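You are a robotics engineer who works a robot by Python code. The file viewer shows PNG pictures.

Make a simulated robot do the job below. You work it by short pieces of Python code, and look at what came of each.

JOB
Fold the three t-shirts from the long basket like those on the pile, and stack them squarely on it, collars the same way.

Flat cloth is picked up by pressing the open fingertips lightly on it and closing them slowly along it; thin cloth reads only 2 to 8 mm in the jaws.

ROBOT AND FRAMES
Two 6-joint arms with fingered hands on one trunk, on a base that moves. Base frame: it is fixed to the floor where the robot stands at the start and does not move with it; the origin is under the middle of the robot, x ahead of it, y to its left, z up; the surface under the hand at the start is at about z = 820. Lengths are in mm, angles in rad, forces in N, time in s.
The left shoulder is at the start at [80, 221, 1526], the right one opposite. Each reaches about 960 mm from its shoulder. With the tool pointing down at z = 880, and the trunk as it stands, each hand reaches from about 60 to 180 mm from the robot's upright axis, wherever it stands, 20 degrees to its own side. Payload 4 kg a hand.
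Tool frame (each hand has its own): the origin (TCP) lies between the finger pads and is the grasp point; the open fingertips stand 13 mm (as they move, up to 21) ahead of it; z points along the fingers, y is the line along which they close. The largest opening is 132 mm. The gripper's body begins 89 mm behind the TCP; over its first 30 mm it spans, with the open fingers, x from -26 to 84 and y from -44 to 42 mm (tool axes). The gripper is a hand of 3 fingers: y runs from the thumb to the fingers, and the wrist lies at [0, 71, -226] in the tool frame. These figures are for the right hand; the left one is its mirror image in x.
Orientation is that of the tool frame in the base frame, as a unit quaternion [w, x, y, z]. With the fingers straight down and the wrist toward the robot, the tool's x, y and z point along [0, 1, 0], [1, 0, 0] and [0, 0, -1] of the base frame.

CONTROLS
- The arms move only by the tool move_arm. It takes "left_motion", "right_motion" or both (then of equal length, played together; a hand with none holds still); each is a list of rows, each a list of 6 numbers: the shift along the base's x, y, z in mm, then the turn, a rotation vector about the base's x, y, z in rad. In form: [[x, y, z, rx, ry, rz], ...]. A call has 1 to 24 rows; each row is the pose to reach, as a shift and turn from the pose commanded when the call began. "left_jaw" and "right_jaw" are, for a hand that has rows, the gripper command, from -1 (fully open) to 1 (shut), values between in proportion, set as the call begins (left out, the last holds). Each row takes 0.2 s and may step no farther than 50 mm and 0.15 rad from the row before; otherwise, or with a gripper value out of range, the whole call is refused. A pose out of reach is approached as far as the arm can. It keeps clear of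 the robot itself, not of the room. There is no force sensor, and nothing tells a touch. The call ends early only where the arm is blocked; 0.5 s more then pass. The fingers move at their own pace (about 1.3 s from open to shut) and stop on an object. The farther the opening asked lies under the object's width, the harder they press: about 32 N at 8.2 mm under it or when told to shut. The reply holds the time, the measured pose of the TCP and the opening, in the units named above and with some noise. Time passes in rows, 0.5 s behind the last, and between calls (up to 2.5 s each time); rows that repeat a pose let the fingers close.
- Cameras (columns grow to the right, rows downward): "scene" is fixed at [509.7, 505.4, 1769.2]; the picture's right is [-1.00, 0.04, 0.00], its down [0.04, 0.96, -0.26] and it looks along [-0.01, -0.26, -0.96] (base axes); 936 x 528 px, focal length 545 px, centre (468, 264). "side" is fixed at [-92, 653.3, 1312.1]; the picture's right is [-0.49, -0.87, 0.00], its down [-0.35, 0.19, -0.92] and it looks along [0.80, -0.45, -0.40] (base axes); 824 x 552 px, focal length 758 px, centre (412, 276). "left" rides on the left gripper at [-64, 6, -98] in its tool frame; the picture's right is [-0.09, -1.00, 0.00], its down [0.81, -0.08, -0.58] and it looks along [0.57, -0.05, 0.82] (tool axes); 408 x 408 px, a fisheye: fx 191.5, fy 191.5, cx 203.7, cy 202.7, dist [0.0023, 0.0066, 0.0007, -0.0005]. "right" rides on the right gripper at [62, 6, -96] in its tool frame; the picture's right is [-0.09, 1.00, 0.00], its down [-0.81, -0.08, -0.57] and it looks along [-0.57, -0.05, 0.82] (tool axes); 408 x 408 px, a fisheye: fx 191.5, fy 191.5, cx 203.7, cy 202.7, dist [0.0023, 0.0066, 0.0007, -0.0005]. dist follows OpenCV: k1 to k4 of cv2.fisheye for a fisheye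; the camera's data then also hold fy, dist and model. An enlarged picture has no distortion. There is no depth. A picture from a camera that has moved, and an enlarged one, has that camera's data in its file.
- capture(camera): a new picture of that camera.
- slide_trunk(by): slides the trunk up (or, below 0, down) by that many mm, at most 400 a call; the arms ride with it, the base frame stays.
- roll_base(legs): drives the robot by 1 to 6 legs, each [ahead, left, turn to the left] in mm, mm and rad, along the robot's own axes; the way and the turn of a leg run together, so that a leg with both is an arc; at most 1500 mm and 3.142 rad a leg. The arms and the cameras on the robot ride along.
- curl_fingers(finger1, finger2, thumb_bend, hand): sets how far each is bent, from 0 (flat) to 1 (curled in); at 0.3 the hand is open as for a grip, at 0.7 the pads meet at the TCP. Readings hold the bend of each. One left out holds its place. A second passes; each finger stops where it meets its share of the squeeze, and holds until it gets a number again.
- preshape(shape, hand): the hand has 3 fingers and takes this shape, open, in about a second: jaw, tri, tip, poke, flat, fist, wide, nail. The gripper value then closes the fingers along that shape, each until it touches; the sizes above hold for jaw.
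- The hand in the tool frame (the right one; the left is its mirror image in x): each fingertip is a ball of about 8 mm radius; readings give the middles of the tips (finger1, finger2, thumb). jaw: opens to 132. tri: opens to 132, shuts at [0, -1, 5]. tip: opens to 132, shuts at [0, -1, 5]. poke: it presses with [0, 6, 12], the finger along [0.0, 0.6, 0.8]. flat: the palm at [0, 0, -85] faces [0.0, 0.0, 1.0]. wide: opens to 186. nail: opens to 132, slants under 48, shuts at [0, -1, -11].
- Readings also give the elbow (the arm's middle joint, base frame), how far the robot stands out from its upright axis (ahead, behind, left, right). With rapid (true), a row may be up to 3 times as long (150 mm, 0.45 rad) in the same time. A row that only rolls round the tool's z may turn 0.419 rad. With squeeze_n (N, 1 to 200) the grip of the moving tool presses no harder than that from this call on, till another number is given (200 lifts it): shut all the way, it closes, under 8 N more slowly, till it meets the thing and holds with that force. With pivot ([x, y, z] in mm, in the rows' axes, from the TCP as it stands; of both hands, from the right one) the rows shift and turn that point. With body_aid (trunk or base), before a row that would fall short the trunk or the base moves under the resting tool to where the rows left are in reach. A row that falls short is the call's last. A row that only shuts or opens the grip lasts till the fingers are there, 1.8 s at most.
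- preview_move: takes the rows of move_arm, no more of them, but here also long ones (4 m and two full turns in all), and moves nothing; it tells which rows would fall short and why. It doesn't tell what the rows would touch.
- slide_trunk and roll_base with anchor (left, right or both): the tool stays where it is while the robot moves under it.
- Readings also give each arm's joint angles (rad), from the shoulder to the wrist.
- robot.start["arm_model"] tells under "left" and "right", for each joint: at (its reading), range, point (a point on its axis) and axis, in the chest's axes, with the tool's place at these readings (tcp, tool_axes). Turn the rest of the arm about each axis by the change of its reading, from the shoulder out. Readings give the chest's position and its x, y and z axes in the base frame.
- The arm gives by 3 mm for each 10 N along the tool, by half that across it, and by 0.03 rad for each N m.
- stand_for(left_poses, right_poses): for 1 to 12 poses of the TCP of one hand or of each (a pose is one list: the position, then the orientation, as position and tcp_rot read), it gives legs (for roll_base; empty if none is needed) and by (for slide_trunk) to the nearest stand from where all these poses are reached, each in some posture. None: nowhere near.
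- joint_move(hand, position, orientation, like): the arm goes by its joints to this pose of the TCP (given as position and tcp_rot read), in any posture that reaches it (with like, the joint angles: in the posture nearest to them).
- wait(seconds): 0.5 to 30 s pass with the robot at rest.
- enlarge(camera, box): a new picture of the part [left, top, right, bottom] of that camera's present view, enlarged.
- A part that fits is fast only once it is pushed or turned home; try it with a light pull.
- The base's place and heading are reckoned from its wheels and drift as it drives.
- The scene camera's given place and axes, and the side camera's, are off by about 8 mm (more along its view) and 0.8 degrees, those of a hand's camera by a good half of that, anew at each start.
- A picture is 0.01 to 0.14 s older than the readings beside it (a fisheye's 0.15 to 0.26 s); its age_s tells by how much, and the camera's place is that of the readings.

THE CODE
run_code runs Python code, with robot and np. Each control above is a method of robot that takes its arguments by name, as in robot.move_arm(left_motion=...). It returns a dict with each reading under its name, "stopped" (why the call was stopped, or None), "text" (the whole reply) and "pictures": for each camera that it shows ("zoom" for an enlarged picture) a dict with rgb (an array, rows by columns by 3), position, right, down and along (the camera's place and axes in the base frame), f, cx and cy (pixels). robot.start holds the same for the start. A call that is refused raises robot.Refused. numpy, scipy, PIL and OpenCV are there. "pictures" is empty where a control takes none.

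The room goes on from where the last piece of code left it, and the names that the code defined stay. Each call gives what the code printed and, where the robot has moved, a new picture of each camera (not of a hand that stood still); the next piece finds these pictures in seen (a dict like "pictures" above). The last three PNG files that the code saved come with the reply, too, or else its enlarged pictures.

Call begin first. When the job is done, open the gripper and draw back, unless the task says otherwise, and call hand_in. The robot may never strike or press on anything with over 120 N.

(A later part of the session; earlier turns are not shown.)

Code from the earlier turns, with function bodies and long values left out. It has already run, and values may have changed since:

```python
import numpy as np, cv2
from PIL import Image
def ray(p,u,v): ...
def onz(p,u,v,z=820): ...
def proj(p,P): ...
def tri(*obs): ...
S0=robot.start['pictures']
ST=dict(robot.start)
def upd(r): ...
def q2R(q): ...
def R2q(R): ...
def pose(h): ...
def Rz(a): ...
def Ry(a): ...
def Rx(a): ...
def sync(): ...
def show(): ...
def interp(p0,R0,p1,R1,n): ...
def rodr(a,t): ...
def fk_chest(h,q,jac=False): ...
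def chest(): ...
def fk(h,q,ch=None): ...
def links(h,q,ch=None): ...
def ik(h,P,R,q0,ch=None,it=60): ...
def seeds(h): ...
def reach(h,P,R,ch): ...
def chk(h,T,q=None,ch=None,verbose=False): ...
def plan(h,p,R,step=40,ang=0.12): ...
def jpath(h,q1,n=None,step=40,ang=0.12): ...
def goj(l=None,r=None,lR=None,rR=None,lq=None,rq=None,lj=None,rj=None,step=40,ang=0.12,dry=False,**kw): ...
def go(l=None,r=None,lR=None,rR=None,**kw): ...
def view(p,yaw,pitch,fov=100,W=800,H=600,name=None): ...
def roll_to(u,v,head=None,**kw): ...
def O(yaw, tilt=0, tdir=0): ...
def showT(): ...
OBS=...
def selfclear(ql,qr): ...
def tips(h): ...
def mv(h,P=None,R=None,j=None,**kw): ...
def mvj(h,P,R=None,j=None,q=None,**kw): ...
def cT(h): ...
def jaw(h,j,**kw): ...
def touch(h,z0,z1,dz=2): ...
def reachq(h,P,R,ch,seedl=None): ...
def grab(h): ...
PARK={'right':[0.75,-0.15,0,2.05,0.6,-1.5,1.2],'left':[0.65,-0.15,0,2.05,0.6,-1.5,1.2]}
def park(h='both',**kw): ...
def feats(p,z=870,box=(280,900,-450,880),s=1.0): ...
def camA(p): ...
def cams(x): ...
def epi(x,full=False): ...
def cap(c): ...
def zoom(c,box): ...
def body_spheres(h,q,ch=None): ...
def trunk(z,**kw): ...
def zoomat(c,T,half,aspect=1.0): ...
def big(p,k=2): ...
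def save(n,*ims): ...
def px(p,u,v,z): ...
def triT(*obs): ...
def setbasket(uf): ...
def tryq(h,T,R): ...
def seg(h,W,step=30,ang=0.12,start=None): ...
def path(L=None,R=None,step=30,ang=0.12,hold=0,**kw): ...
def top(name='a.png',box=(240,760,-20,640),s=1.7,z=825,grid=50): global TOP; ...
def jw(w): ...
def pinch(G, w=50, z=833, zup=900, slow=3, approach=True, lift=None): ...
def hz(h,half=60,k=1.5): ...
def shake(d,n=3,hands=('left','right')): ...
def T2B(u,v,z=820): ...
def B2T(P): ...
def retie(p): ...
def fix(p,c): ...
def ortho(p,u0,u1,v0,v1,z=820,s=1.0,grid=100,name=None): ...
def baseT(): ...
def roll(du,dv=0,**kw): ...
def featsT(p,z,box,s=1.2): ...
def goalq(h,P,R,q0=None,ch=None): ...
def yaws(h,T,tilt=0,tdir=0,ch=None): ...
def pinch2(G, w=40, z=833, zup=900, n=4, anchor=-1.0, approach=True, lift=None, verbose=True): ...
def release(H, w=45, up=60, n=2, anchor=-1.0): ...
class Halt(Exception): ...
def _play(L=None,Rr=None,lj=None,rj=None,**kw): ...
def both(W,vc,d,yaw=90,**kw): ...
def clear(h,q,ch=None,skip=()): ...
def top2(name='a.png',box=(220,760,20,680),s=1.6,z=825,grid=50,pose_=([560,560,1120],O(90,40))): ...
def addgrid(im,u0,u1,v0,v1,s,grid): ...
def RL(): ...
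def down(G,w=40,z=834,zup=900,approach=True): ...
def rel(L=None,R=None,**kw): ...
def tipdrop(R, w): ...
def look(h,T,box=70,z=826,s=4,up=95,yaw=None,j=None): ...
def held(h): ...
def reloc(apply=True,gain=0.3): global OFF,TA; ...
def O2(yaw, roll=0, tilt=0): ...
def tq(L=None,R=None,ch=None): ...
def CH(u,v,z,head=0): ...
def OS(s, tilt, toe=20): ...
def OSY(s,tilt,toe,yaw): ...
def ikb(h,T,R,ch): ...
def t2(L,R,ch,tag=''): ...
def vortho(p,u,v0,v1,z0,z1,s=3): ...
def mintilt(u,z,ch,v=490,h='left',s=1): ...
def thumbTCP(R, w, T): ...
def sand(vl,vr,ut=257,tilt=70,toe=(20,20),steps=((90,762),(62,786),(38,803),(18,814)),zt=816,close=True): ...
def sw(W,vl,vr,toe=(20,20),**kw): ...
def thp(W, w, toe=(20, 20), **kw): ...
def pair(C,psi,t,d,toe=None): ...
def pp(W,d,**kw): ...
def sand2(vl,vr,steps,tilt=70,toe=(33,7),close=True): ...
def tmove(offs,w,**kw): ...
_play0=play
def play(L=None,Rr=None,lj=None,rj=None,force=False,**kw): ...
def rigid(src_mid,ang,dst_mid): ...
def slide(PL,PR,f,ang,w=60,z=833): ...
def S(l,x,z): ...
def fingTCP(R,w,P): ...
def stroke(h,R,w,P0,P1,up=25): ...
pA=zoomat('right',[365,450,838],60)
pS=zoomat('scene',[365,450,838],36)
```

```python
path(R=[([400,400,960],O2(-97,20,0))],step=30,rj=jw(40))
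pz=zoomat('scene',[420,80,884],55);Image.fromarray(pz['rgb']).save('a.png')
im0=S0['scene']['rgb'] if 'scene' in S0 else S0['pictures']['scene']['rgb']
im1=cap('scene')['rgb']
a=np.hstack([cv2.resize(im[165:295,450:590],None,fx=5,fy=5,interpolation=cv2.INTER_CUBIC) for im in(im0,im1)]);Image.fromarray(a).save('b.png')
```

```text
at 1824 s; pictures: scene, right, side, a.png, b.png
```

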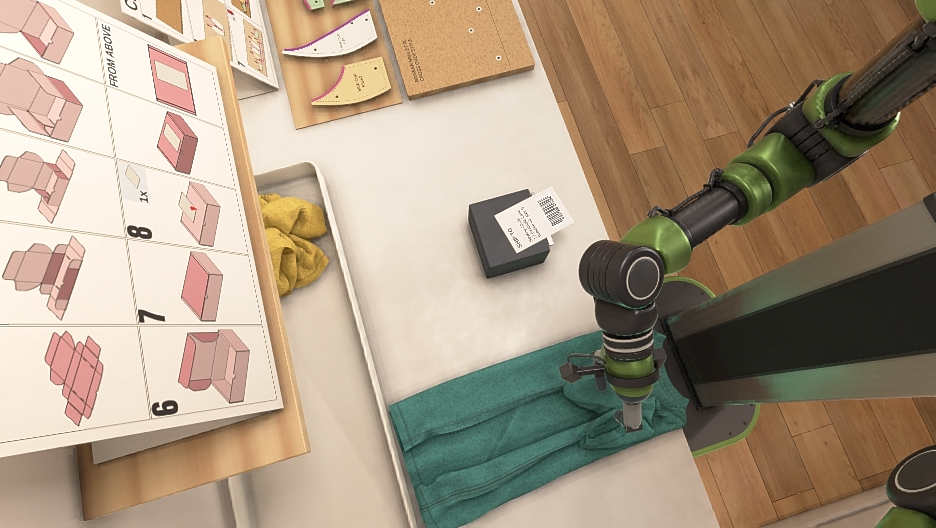

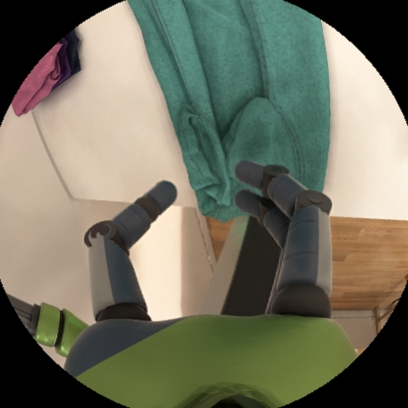

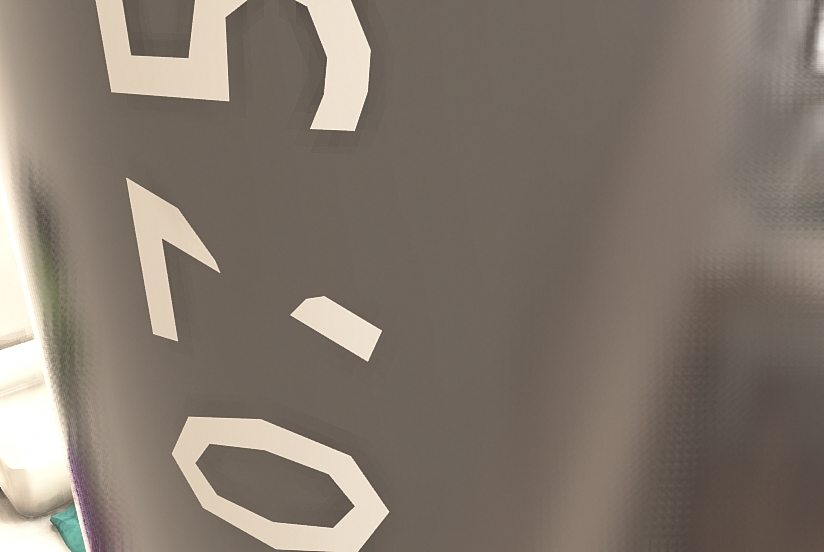

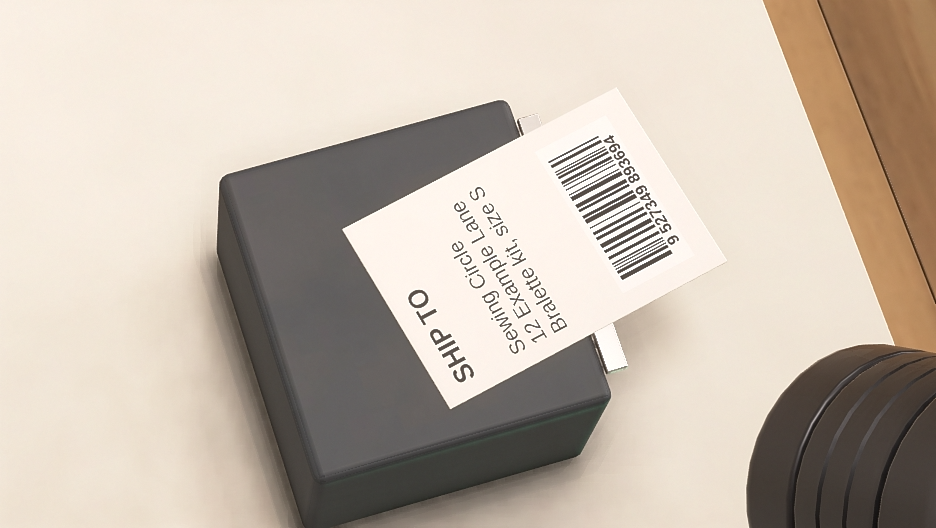

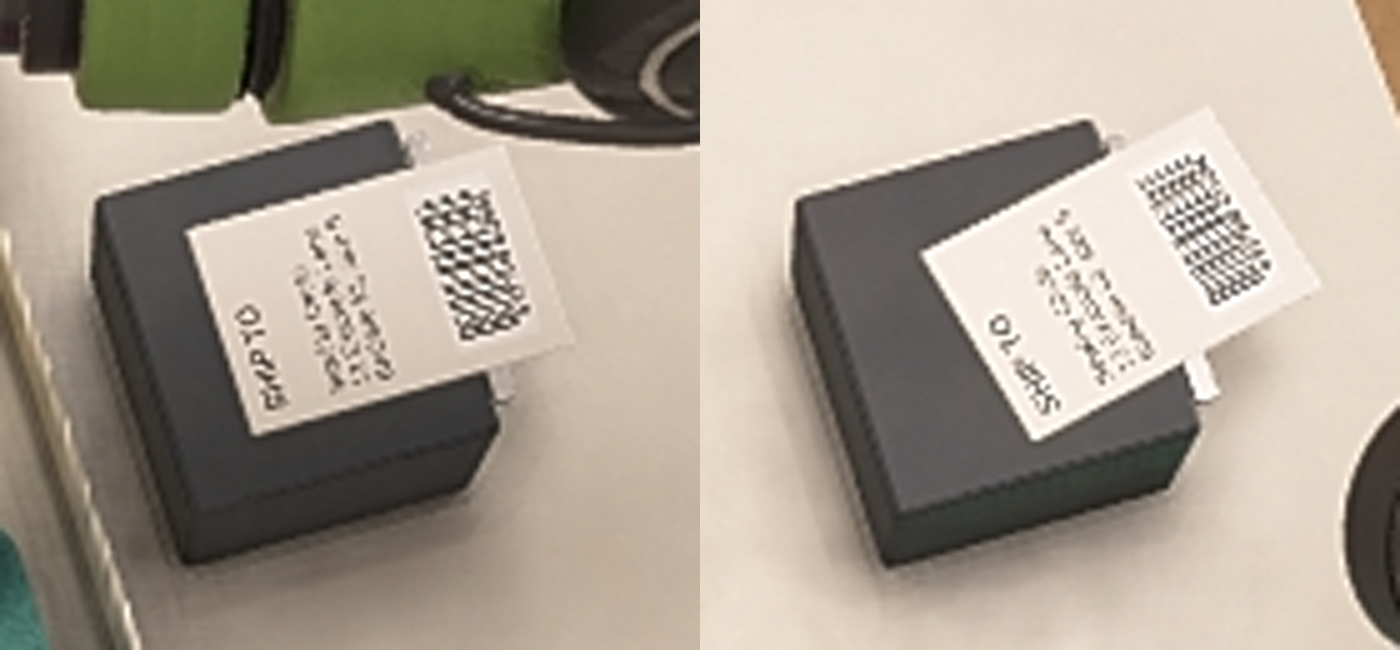

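```python
print(OBS)
lo,hi=OBS['printer'];OBS['printer']=((305,-15,820),(max(hi[0],505),160,905))
_play00=_play0
def _play0(L=None,Rr=None,lj=None,rj=None,force=False,dry=False,**kw):
    old={h:ST[h+'_grip_width'] for h in('left','right')}
    n=len(L or Rr);Q={h:np.array(ST[h+'_joint angles'],float) for h in('left','right')};w=(1e9,);sw_=(1e9,);mm=9
    try:
        for h,j in(('left',lj),('right',rj)):
            if j is not None: ST[h+'_grip_width']=max(old[h],(1-j)*66)
        for i in range(n):
            for h,T in(('left',L),('right',Rr)):
                if T is None: continue
                q,e,m=ik(h,T[i][0],T[i][1],Q[h]);Q[h]=q;mm=min(mm,m)
                if e>0.02 and not force: raise Exception(f'{h} row {i}/{n} infeasible e={e:.3f} q={np.round(q,2)}')
                c=clear(h,q)+(h,i)
                if c[0]<w[0]: w=c
            s=selfclear(Q['left'],Q['right'])+(i,)
            if s[0]<sw_[0]: sw_=s
    finally:
        for h in old: ST[h+'_grip_width']=old[h]
    if dry or w[0]<15 or sw_[0]<10: print('clearance',w,'self',sw_,'margin %.2f'%mm)
    if dry: return Q
    if (w[0]<0 or sw_[0]<-15 or (w[2]=='printer' and w[0]<12)) and not force: raise Exception('collision')
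    return _play(L,Rr,lj,rj,**kw)
print(OBS['printer'],PARK)
for a,s in [((385,375),(408,288)),((275,135),(212,320)),((400,605),(693,297)),((515,597),(580,140)),((573,745),(705,45))]:
    print(triT((pA,a[0]/2,a[1]/2),(pS,*s)))
```

```text
{'table': ([265, -900, 760], [990, 920, 819]), 'lwall': ([-2000, 912, 0], [1200, 1200, 2500]), 'bwall': ([990, -2000, 0], [1300, 1200, 2500]), 'shelf': ([765, -530, 1140], [990, 345, 1560]), 'printer': ([368, 15, 819], [500, 143, 884]), 'cork': ([268, -700, 819], [765, -240, 848]), 'bk_f': ([731, -160, 819], [739, 538, 884]), 'bk_b': ([969, -160, 819], [977, 538, 884]), 'bk_l': ([731, 528, 819], [977, 538, 884]), 'bk_r': ([731, -160, 819], [977, -150, 884]), 'label': ([335, 25, 876], [460, 105, 890])}
((305, -15, 820), (505, 160, 905)) {'right': [0.75, -0.15, 0, 2.05, 0.6, -1.5, 1.2], 'left': [0.42, -0.15, 0, 2.05, 0.6, -1.5, 1.2]}
(array([384.2, 449. , 845.7]), array([2.4, 2.4]))
(array([431.1, 440.7, 858. ]), array([3., 3.]))
(array([325.3, 470. , 847.5]), array([2.6, 2.6]))
(array([334.5, 431.7, 843.4]), array([1.9, 1.9]))
(array([300.8, 420.6, 848.3]), array([1.4, 1.4]))
at 1824 s; pictures: none, as the robot has not moved
```

```python
pinch2({'right':(358,455,O2(-95,0))},w=22,z=849,zup=895,anchor=0,lift=12)
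print(held('right'))
rel(None,[0,-25,4],step=8,hold=2)
Image.fromarray(cap('right')['rgb']).resize((816,816)).save('b.png')
top('a.png',box=(220,500,270,510),s=3,z=830,grid=20)
```

```text
right down [354.3 454.7 852.3] tipz [839.  839.7 840.7]
right w 0.2 [[11.9, 1.0, 2.0], [-12.3, -0.1, 1.7], [0.7, 2.5, -1.8]] at [358. 455. 861.]
-1.5
at 1833 s; pictures: scene, right, side, b.png, a.png
```

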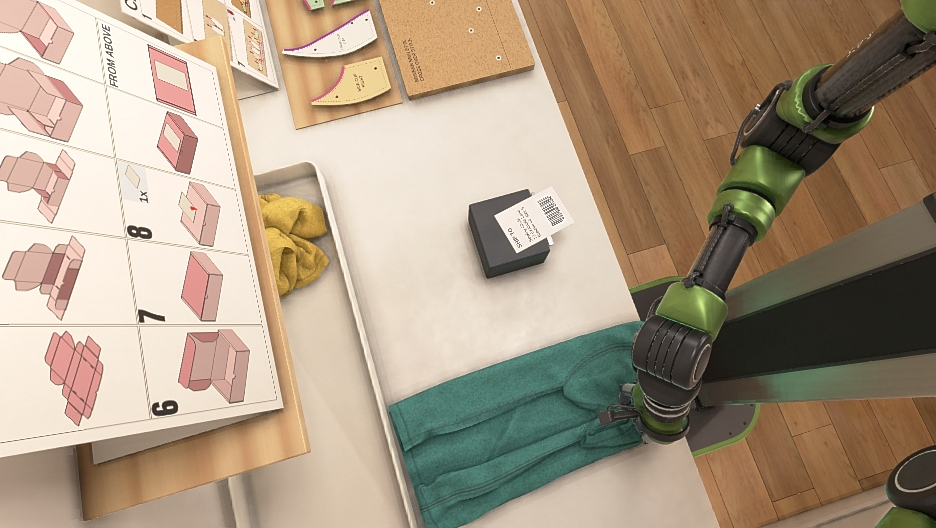

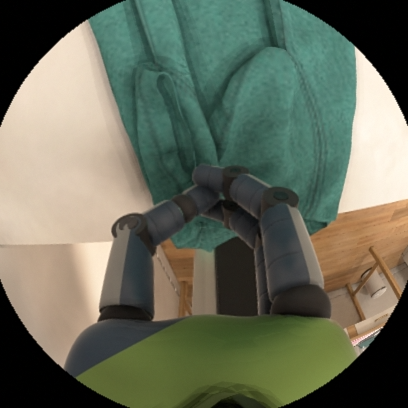

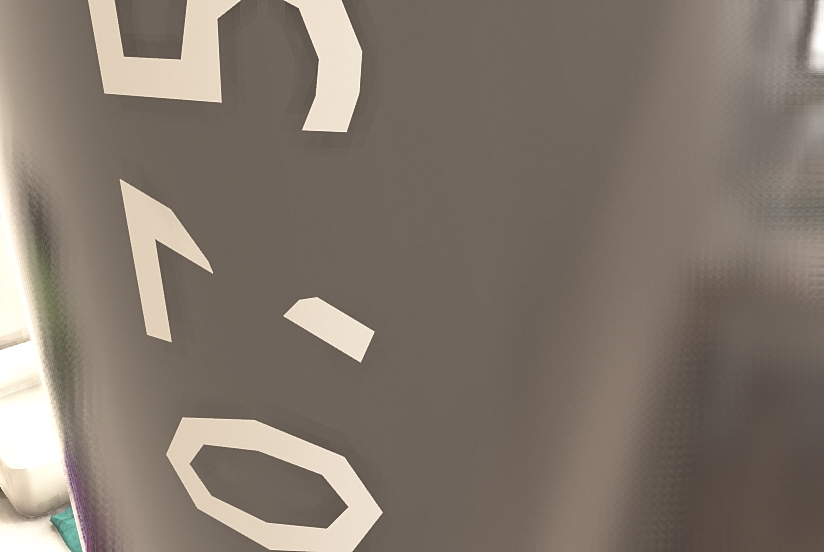

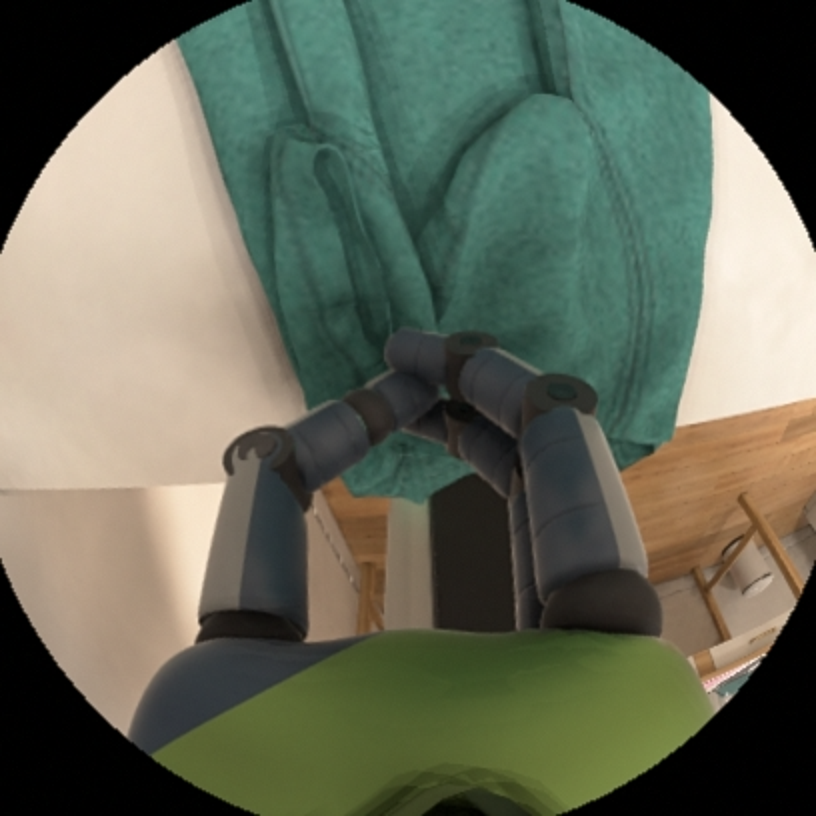

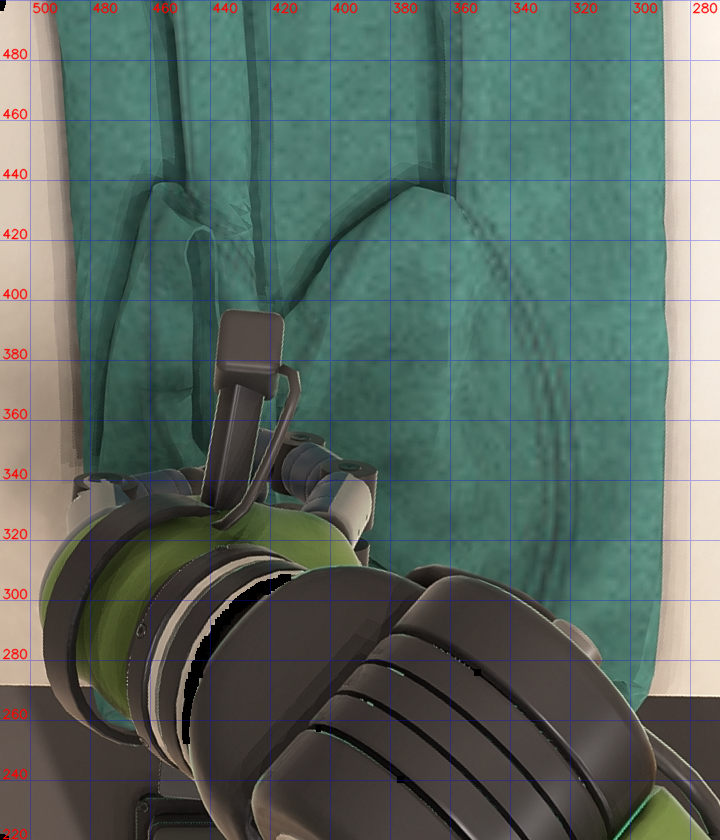

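```python
rel(None,[0,-25,0],step=8,hold=2);print(held('right'),ST['right_fingertips'])
Image.fromarray(cap('right')['rgb']).resize((816,816)).save('b.png')
```

```text
-1.5 [[11.9, 1.0, 2.0], [-12.3, -0.1, 1.7], [0.7, 2.5, -1.8]]
at 1835 s; pictures: scene, right, side, b.png
```

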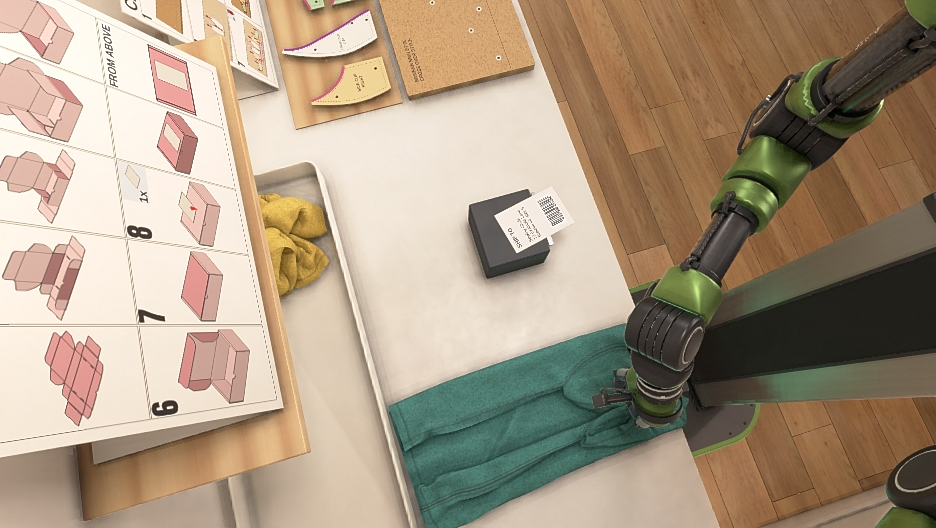

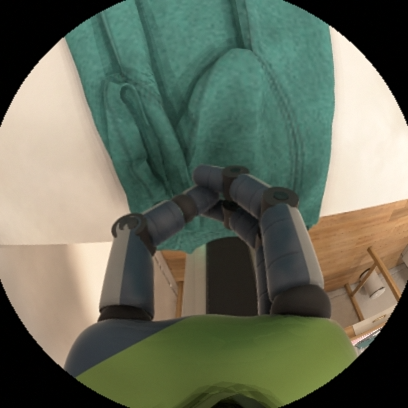

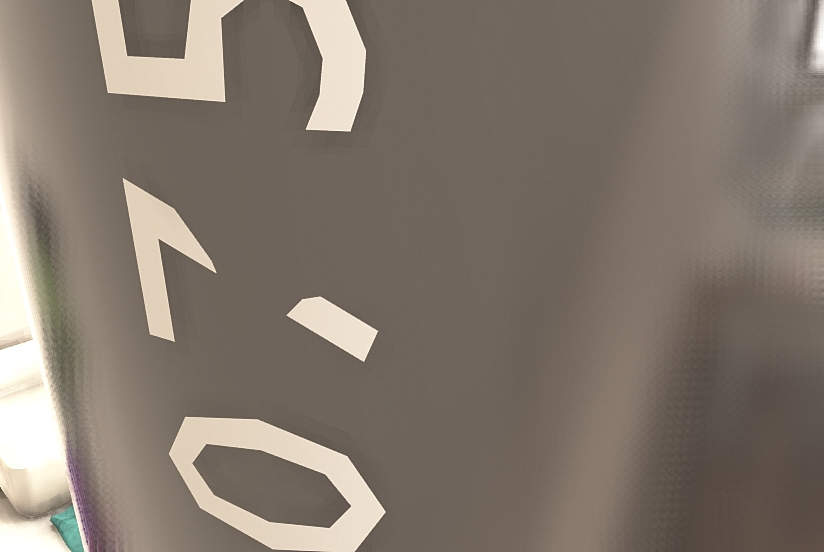

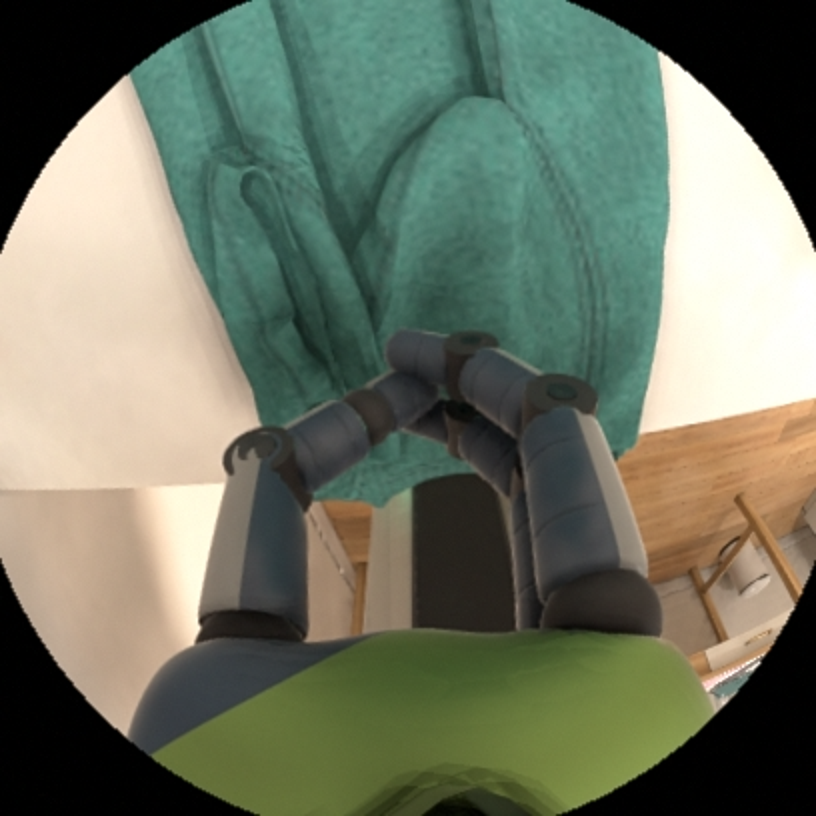

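```python
pinch2({'right':(358,456,O2(-95,0))},w=26,z=843,zup=885,anchor=0,lift=18)
print(held('right'))
rel(None,[0,-25,4],step=8,hold=2)
Image.fromarray(cap('right')['rgb']).resize((816,816)).save('b.png')
top('a.png',box=(220,500,270,510),s=3,z=830,grid=20)
```

```text
right down [357.4 455.8 845.6] tipz [832.4 832.6 833.8]
right w 7.9 [[11.9, 7.5, 4.3], [-11.8, 7.9, 2.5], [0.0, -7.2, 1.4]] at [358. 456. 861.]
15.1
at 1844 s; pictures: scene, right, side, b.png, a.png
```

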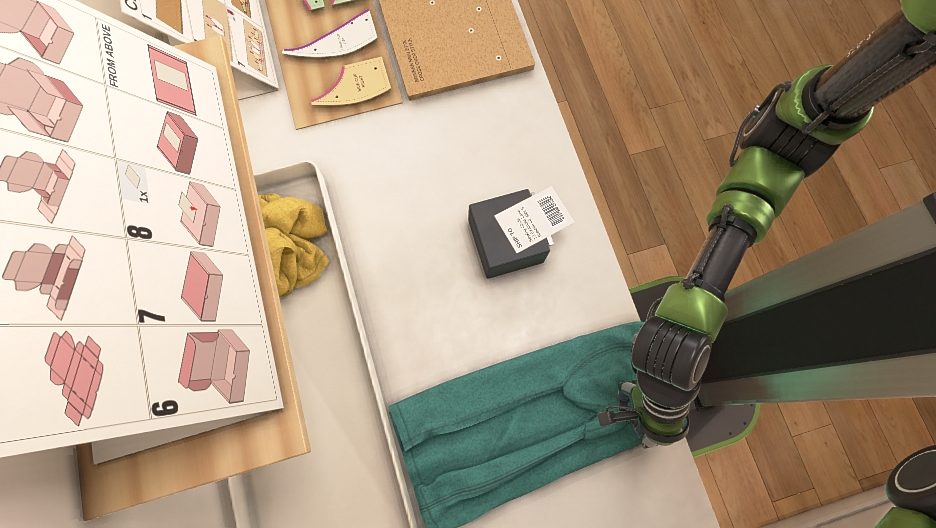

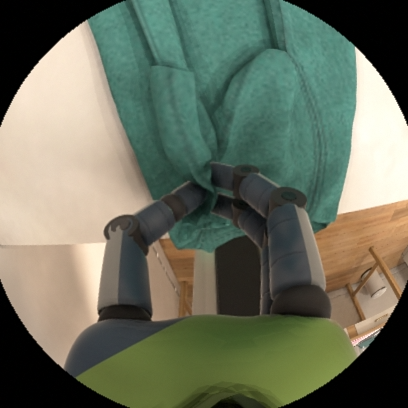

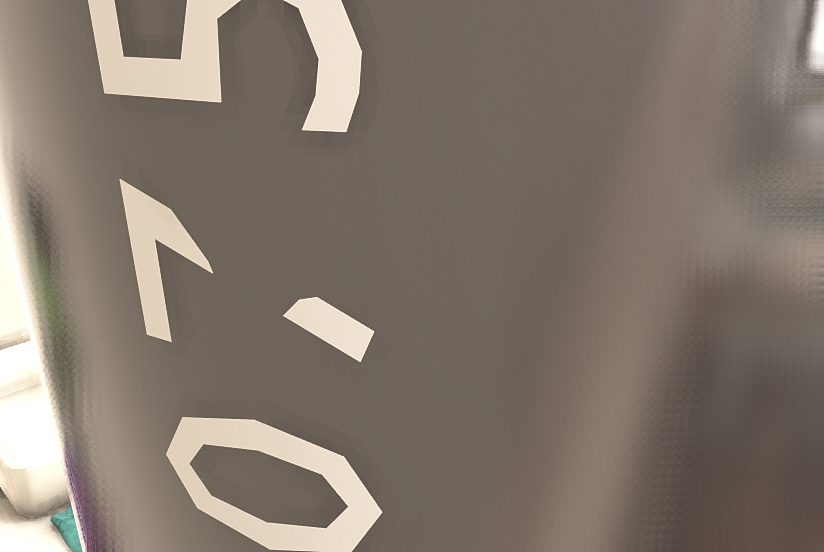

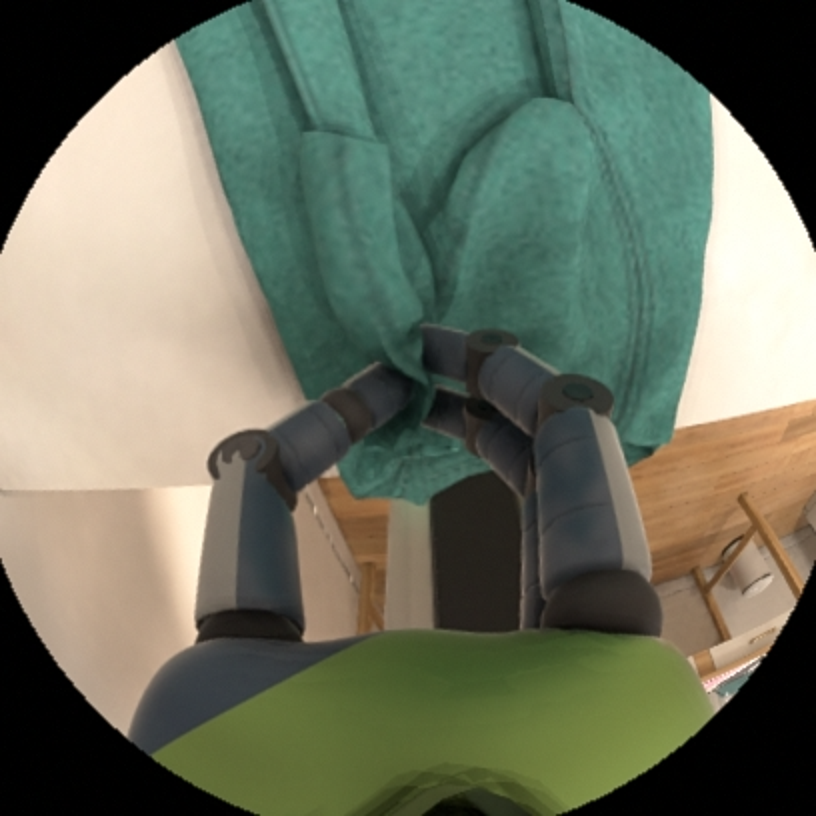

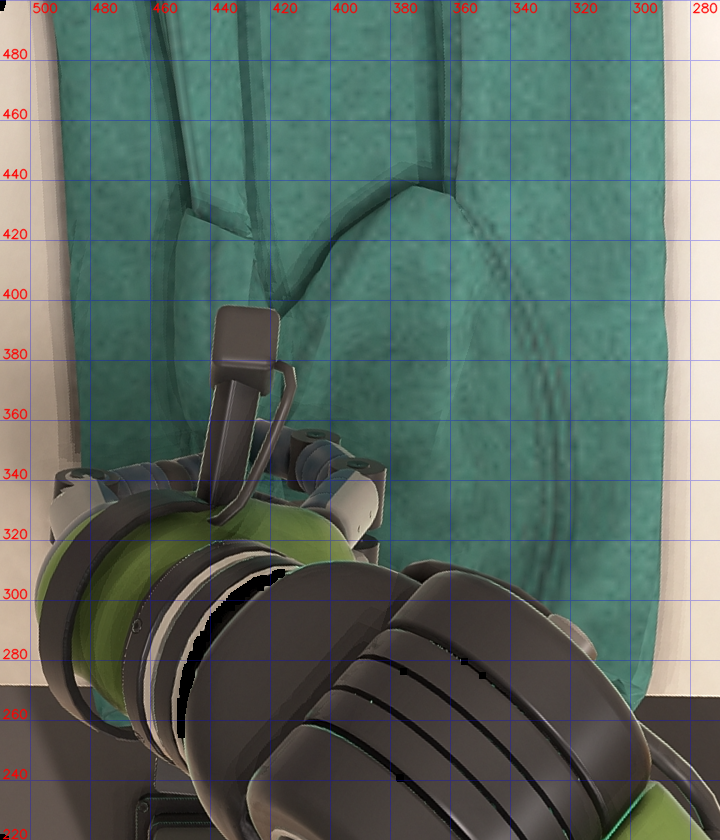

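```python
path(R=[([358,405,872],O2(-95,5)),([359,380,862],O2(-95,12))],step=9,hold=2)
Image.fromarray(cap('right')['rgb']).resize((816,816)).save('b.png')
top('a.png',box=(220,500,270,510),s=3,z=830,grid=20);print(held('right'))
```

```text
14.7
at 1846 s; pictures: scene, right, side, b.png, a.png
```

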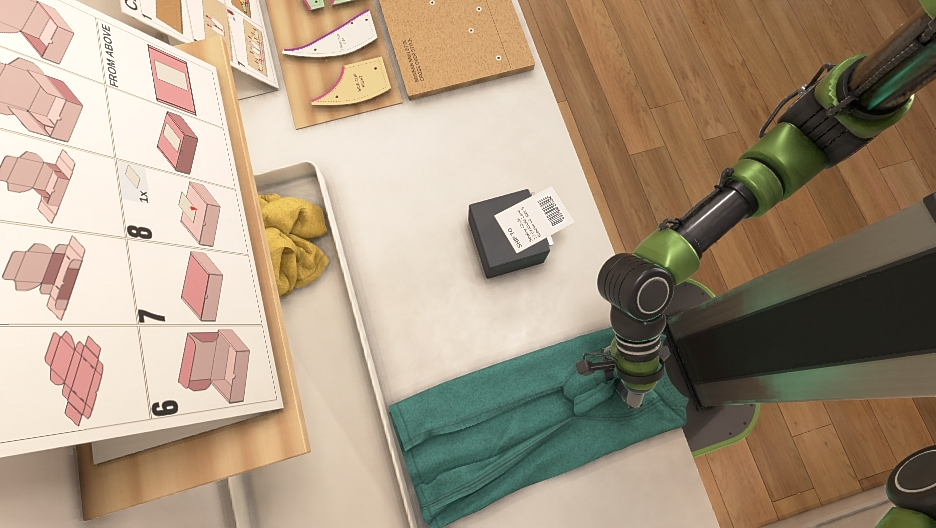

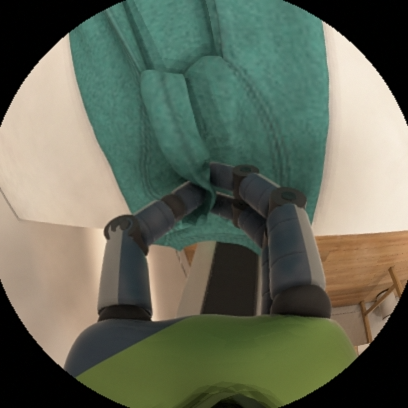

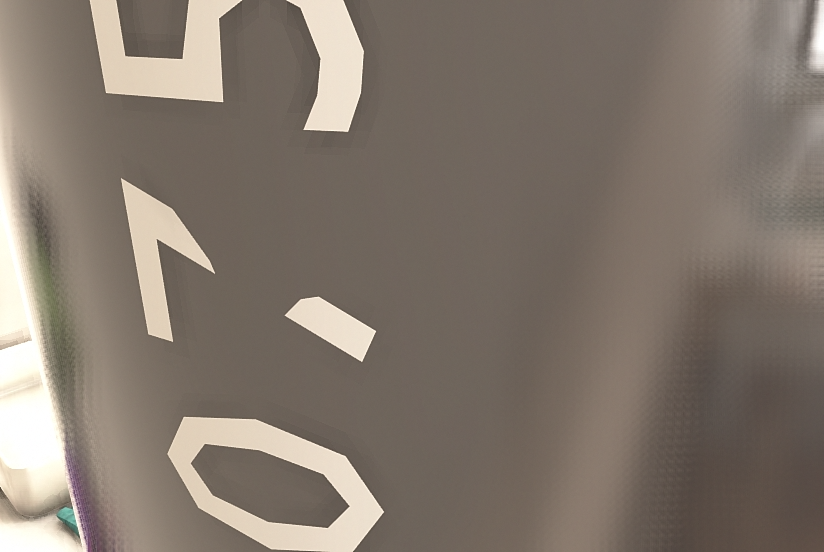

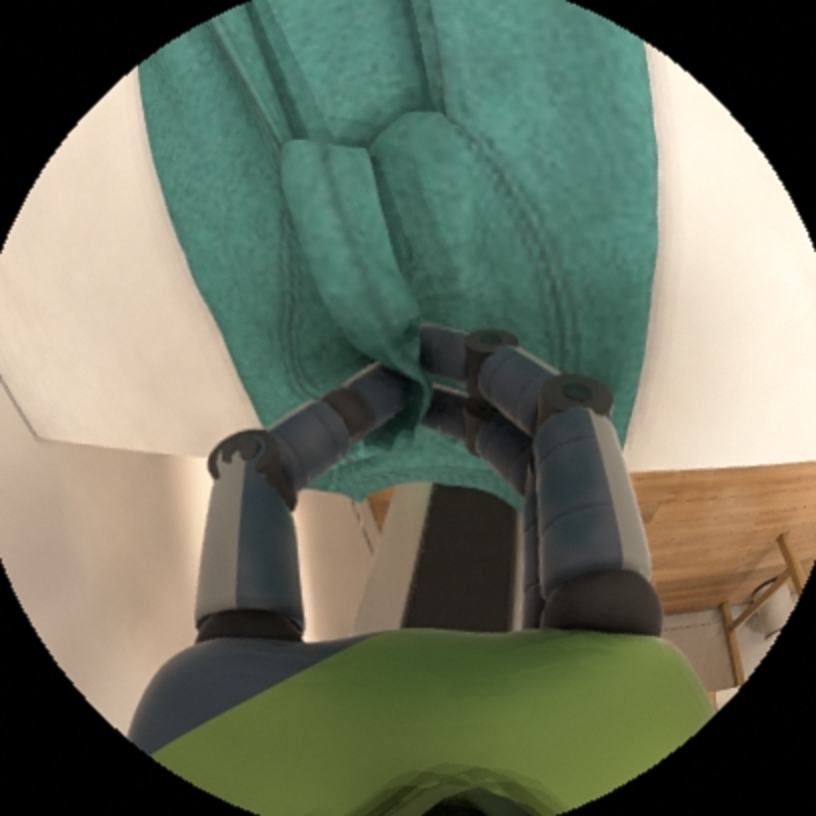

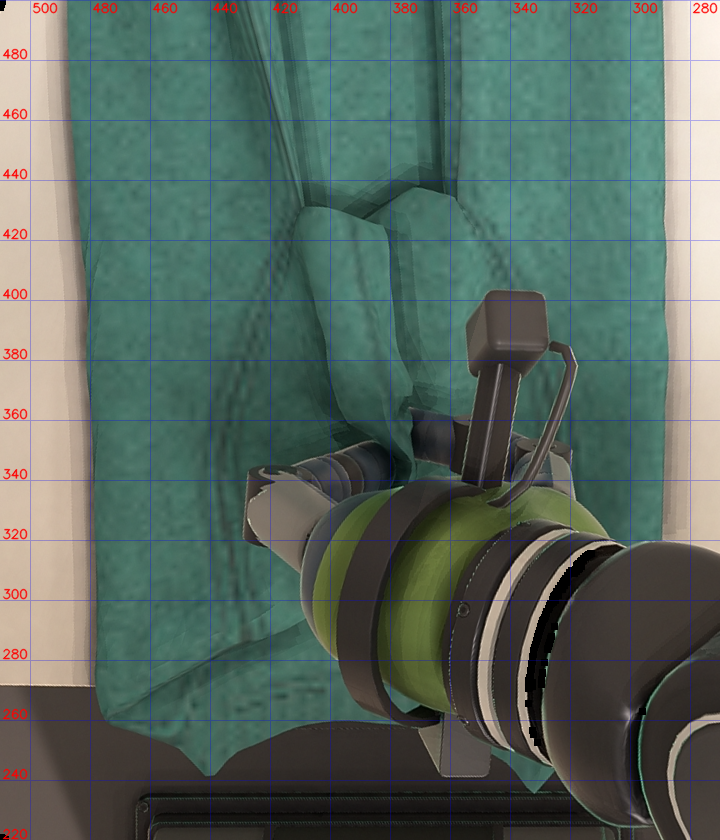

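```python
path(R=[([360,375,850],O2(-95,15))],step=7,hold=1)
path(R=[([360,372,852],O2(-95,15))],rj=jw(28),hold=2)
path(R=[([360,358,880],O2(-95,15)),([380,330,960],O2(-95,5))],step=[10,30])
mvj('right',[450,200,1020],O(-90,20));park('right')
top('a.png',box=(220,760,240,560),s=1.9,z=826,grid=20)
Image.fromarray(zoomat('scene',[365,380,838],45)['rgb']).save('b.png')
```

```text
at 1854 s; pictures: scene, right, side, a.png, b.png
```

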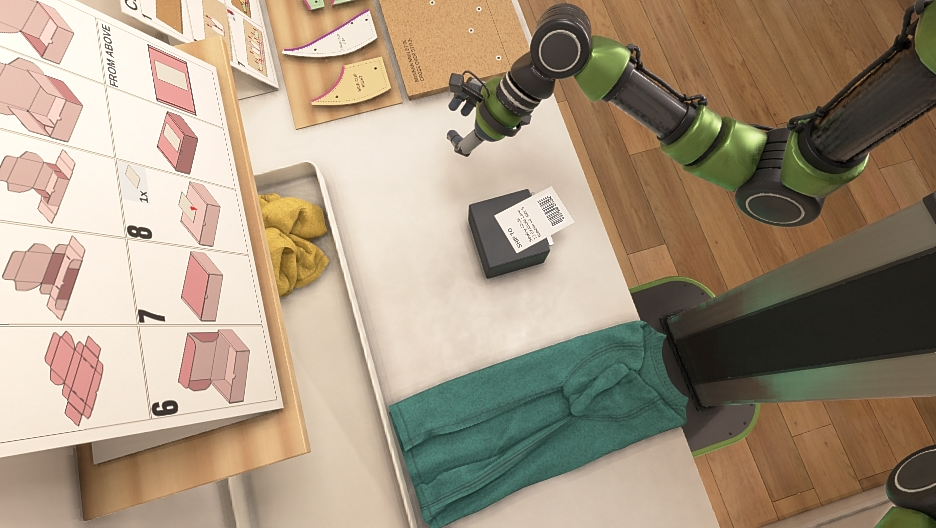

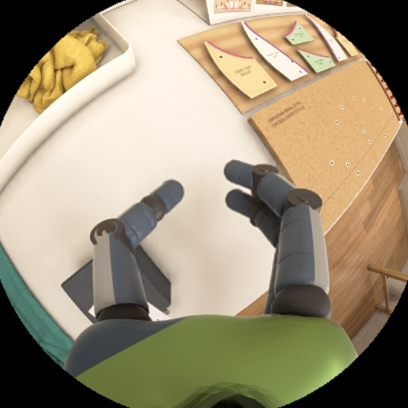

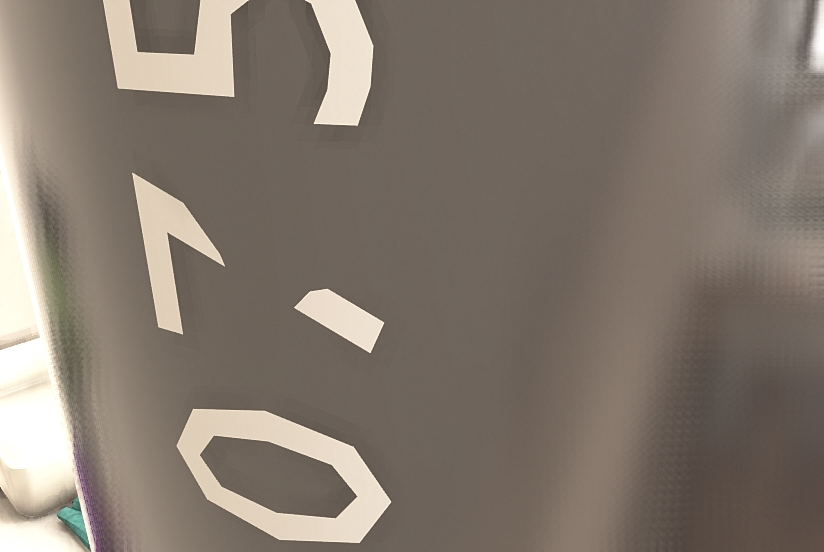

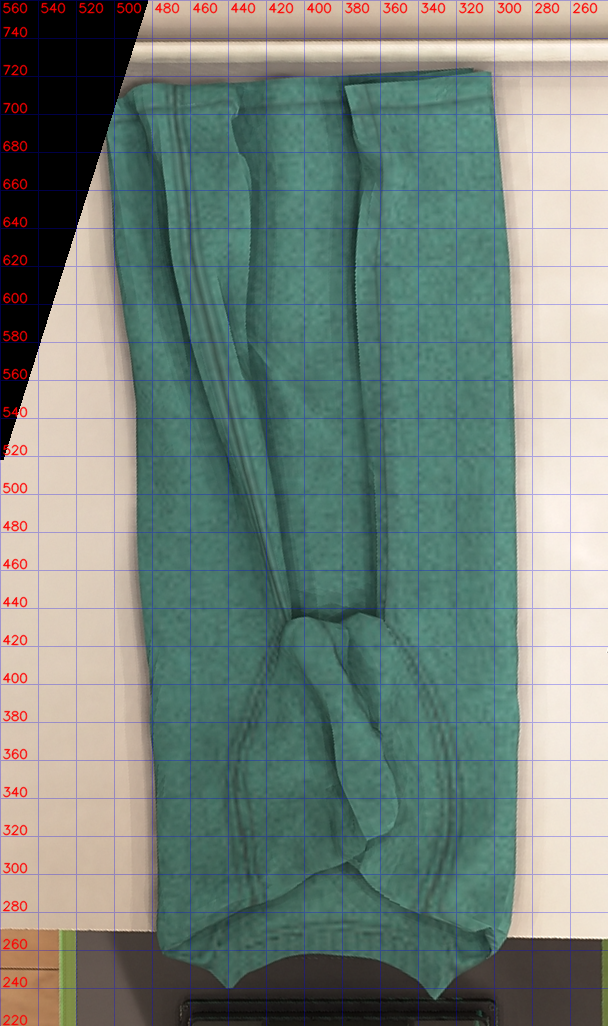

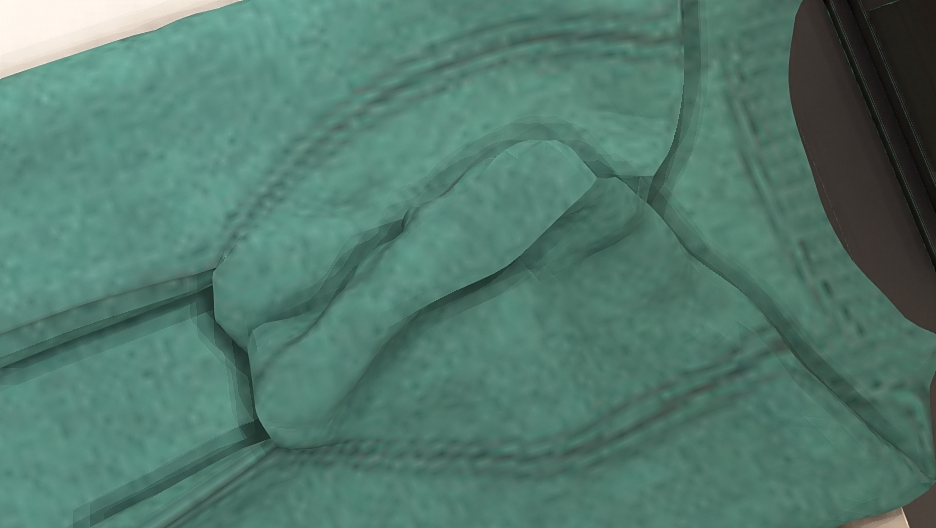

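```python
mvj('right',[450,200,1020],O(-90,20))
stroke('right',O2(-95,20,0),44,[345,368,840],[348,340,837])
rel(None,[0,0,30],step=20)
pinch2({'right':(655,437,O2(-88,0,3))},w=26,z=839,zup=890,anchor=-1,lift=16)
print(held('right'))
Image.fromarray(cap('right')['rgb']).resize((816,816)).save('b.png')
```

```text
[[355.9, 366.8, 841.3], [332.1, 368.1, 841.5], [350.0, 423.7, 863.8]]
[[358.0, 339.9, 837.3], [334.3, 341.2, 837.5], [352.1, 396.8, 859.8]]
right down [655.7 436.8 838.8] tipz [826.4 824.5 827.3]
right w 6.7 [[12.0, 7.1, 3.1], [-13.0, 7.5, 2.3], [0.3, -5.2, 0.0]] at [655. 450. 855.]
12.7
at 1873 s; pictures: scene, right, side, b.png
```

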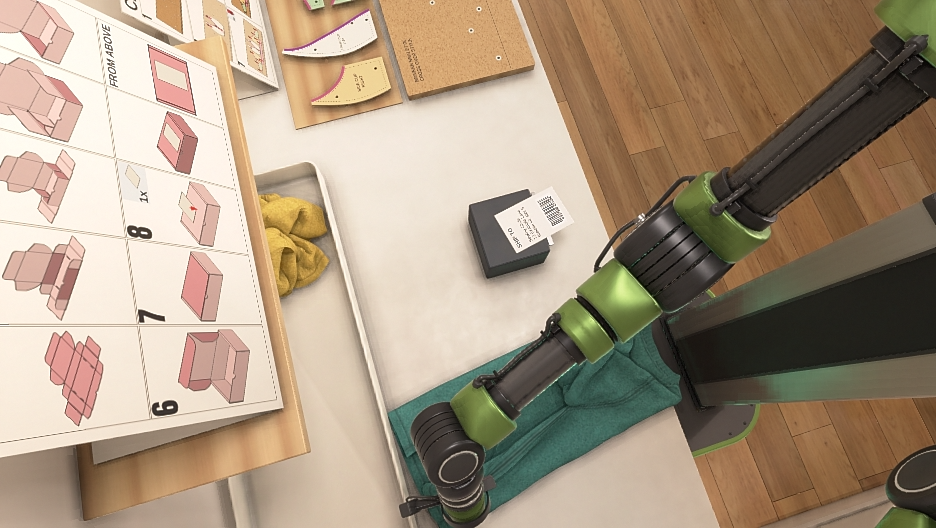

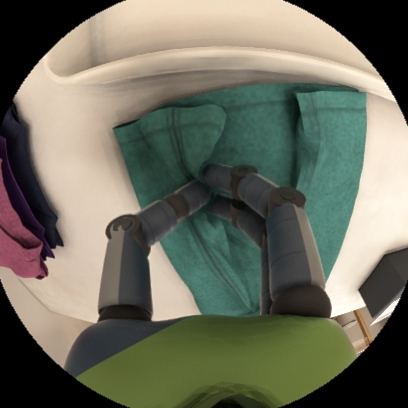

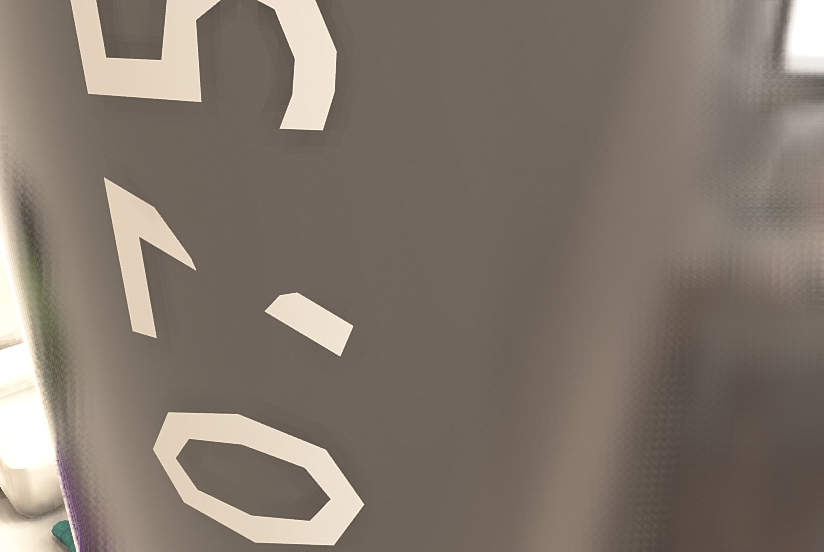

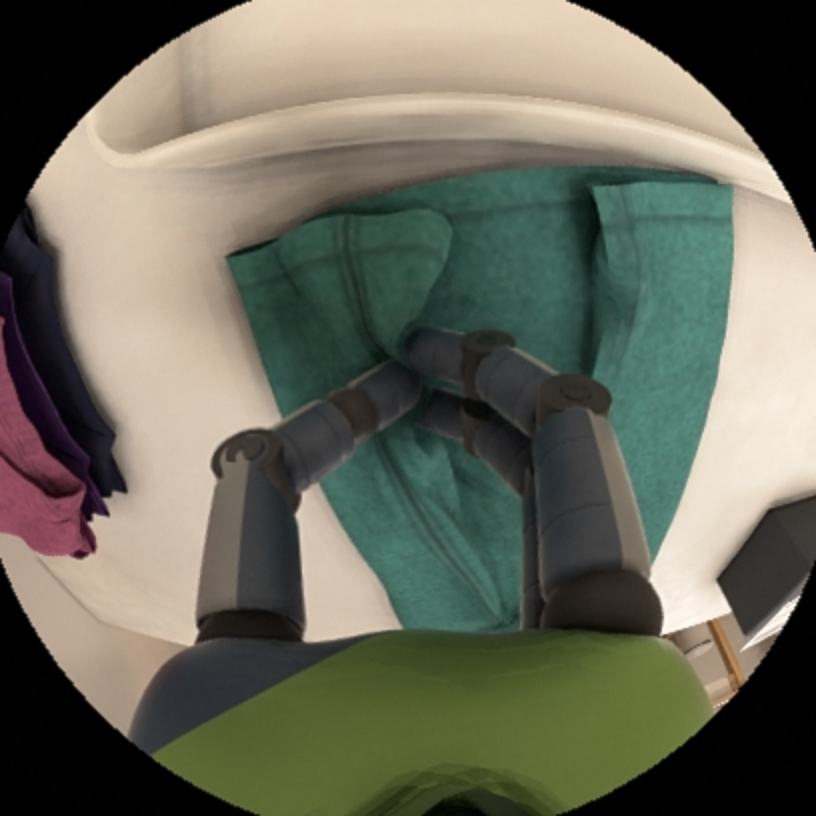

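```python
path(R=[([656,432,855],O2(-88,8,3)),([657,420,845],O2(-88,15,3))],step=7,hold=2)
p=zoomat('right',[660,420,826],150);Image.fromarray(ortho(p,540,740,270,550,z=826,s=3,grid=20)).save('b.png')
path(R=[([657,414,847],O2(-88,15,3))],rj=jw(26),hold=2)
path(R=[([655,404,875],O2(-88,15,3)),([620,330,980],O2(-88,5,10))],step=[10,30])
park('right')
top('a.png',box=(220,760,220,560),s=1.9,z=826,grid=20)
```

```text
at 1882 s; pictures: scene, right, side, b.png, a.png
```

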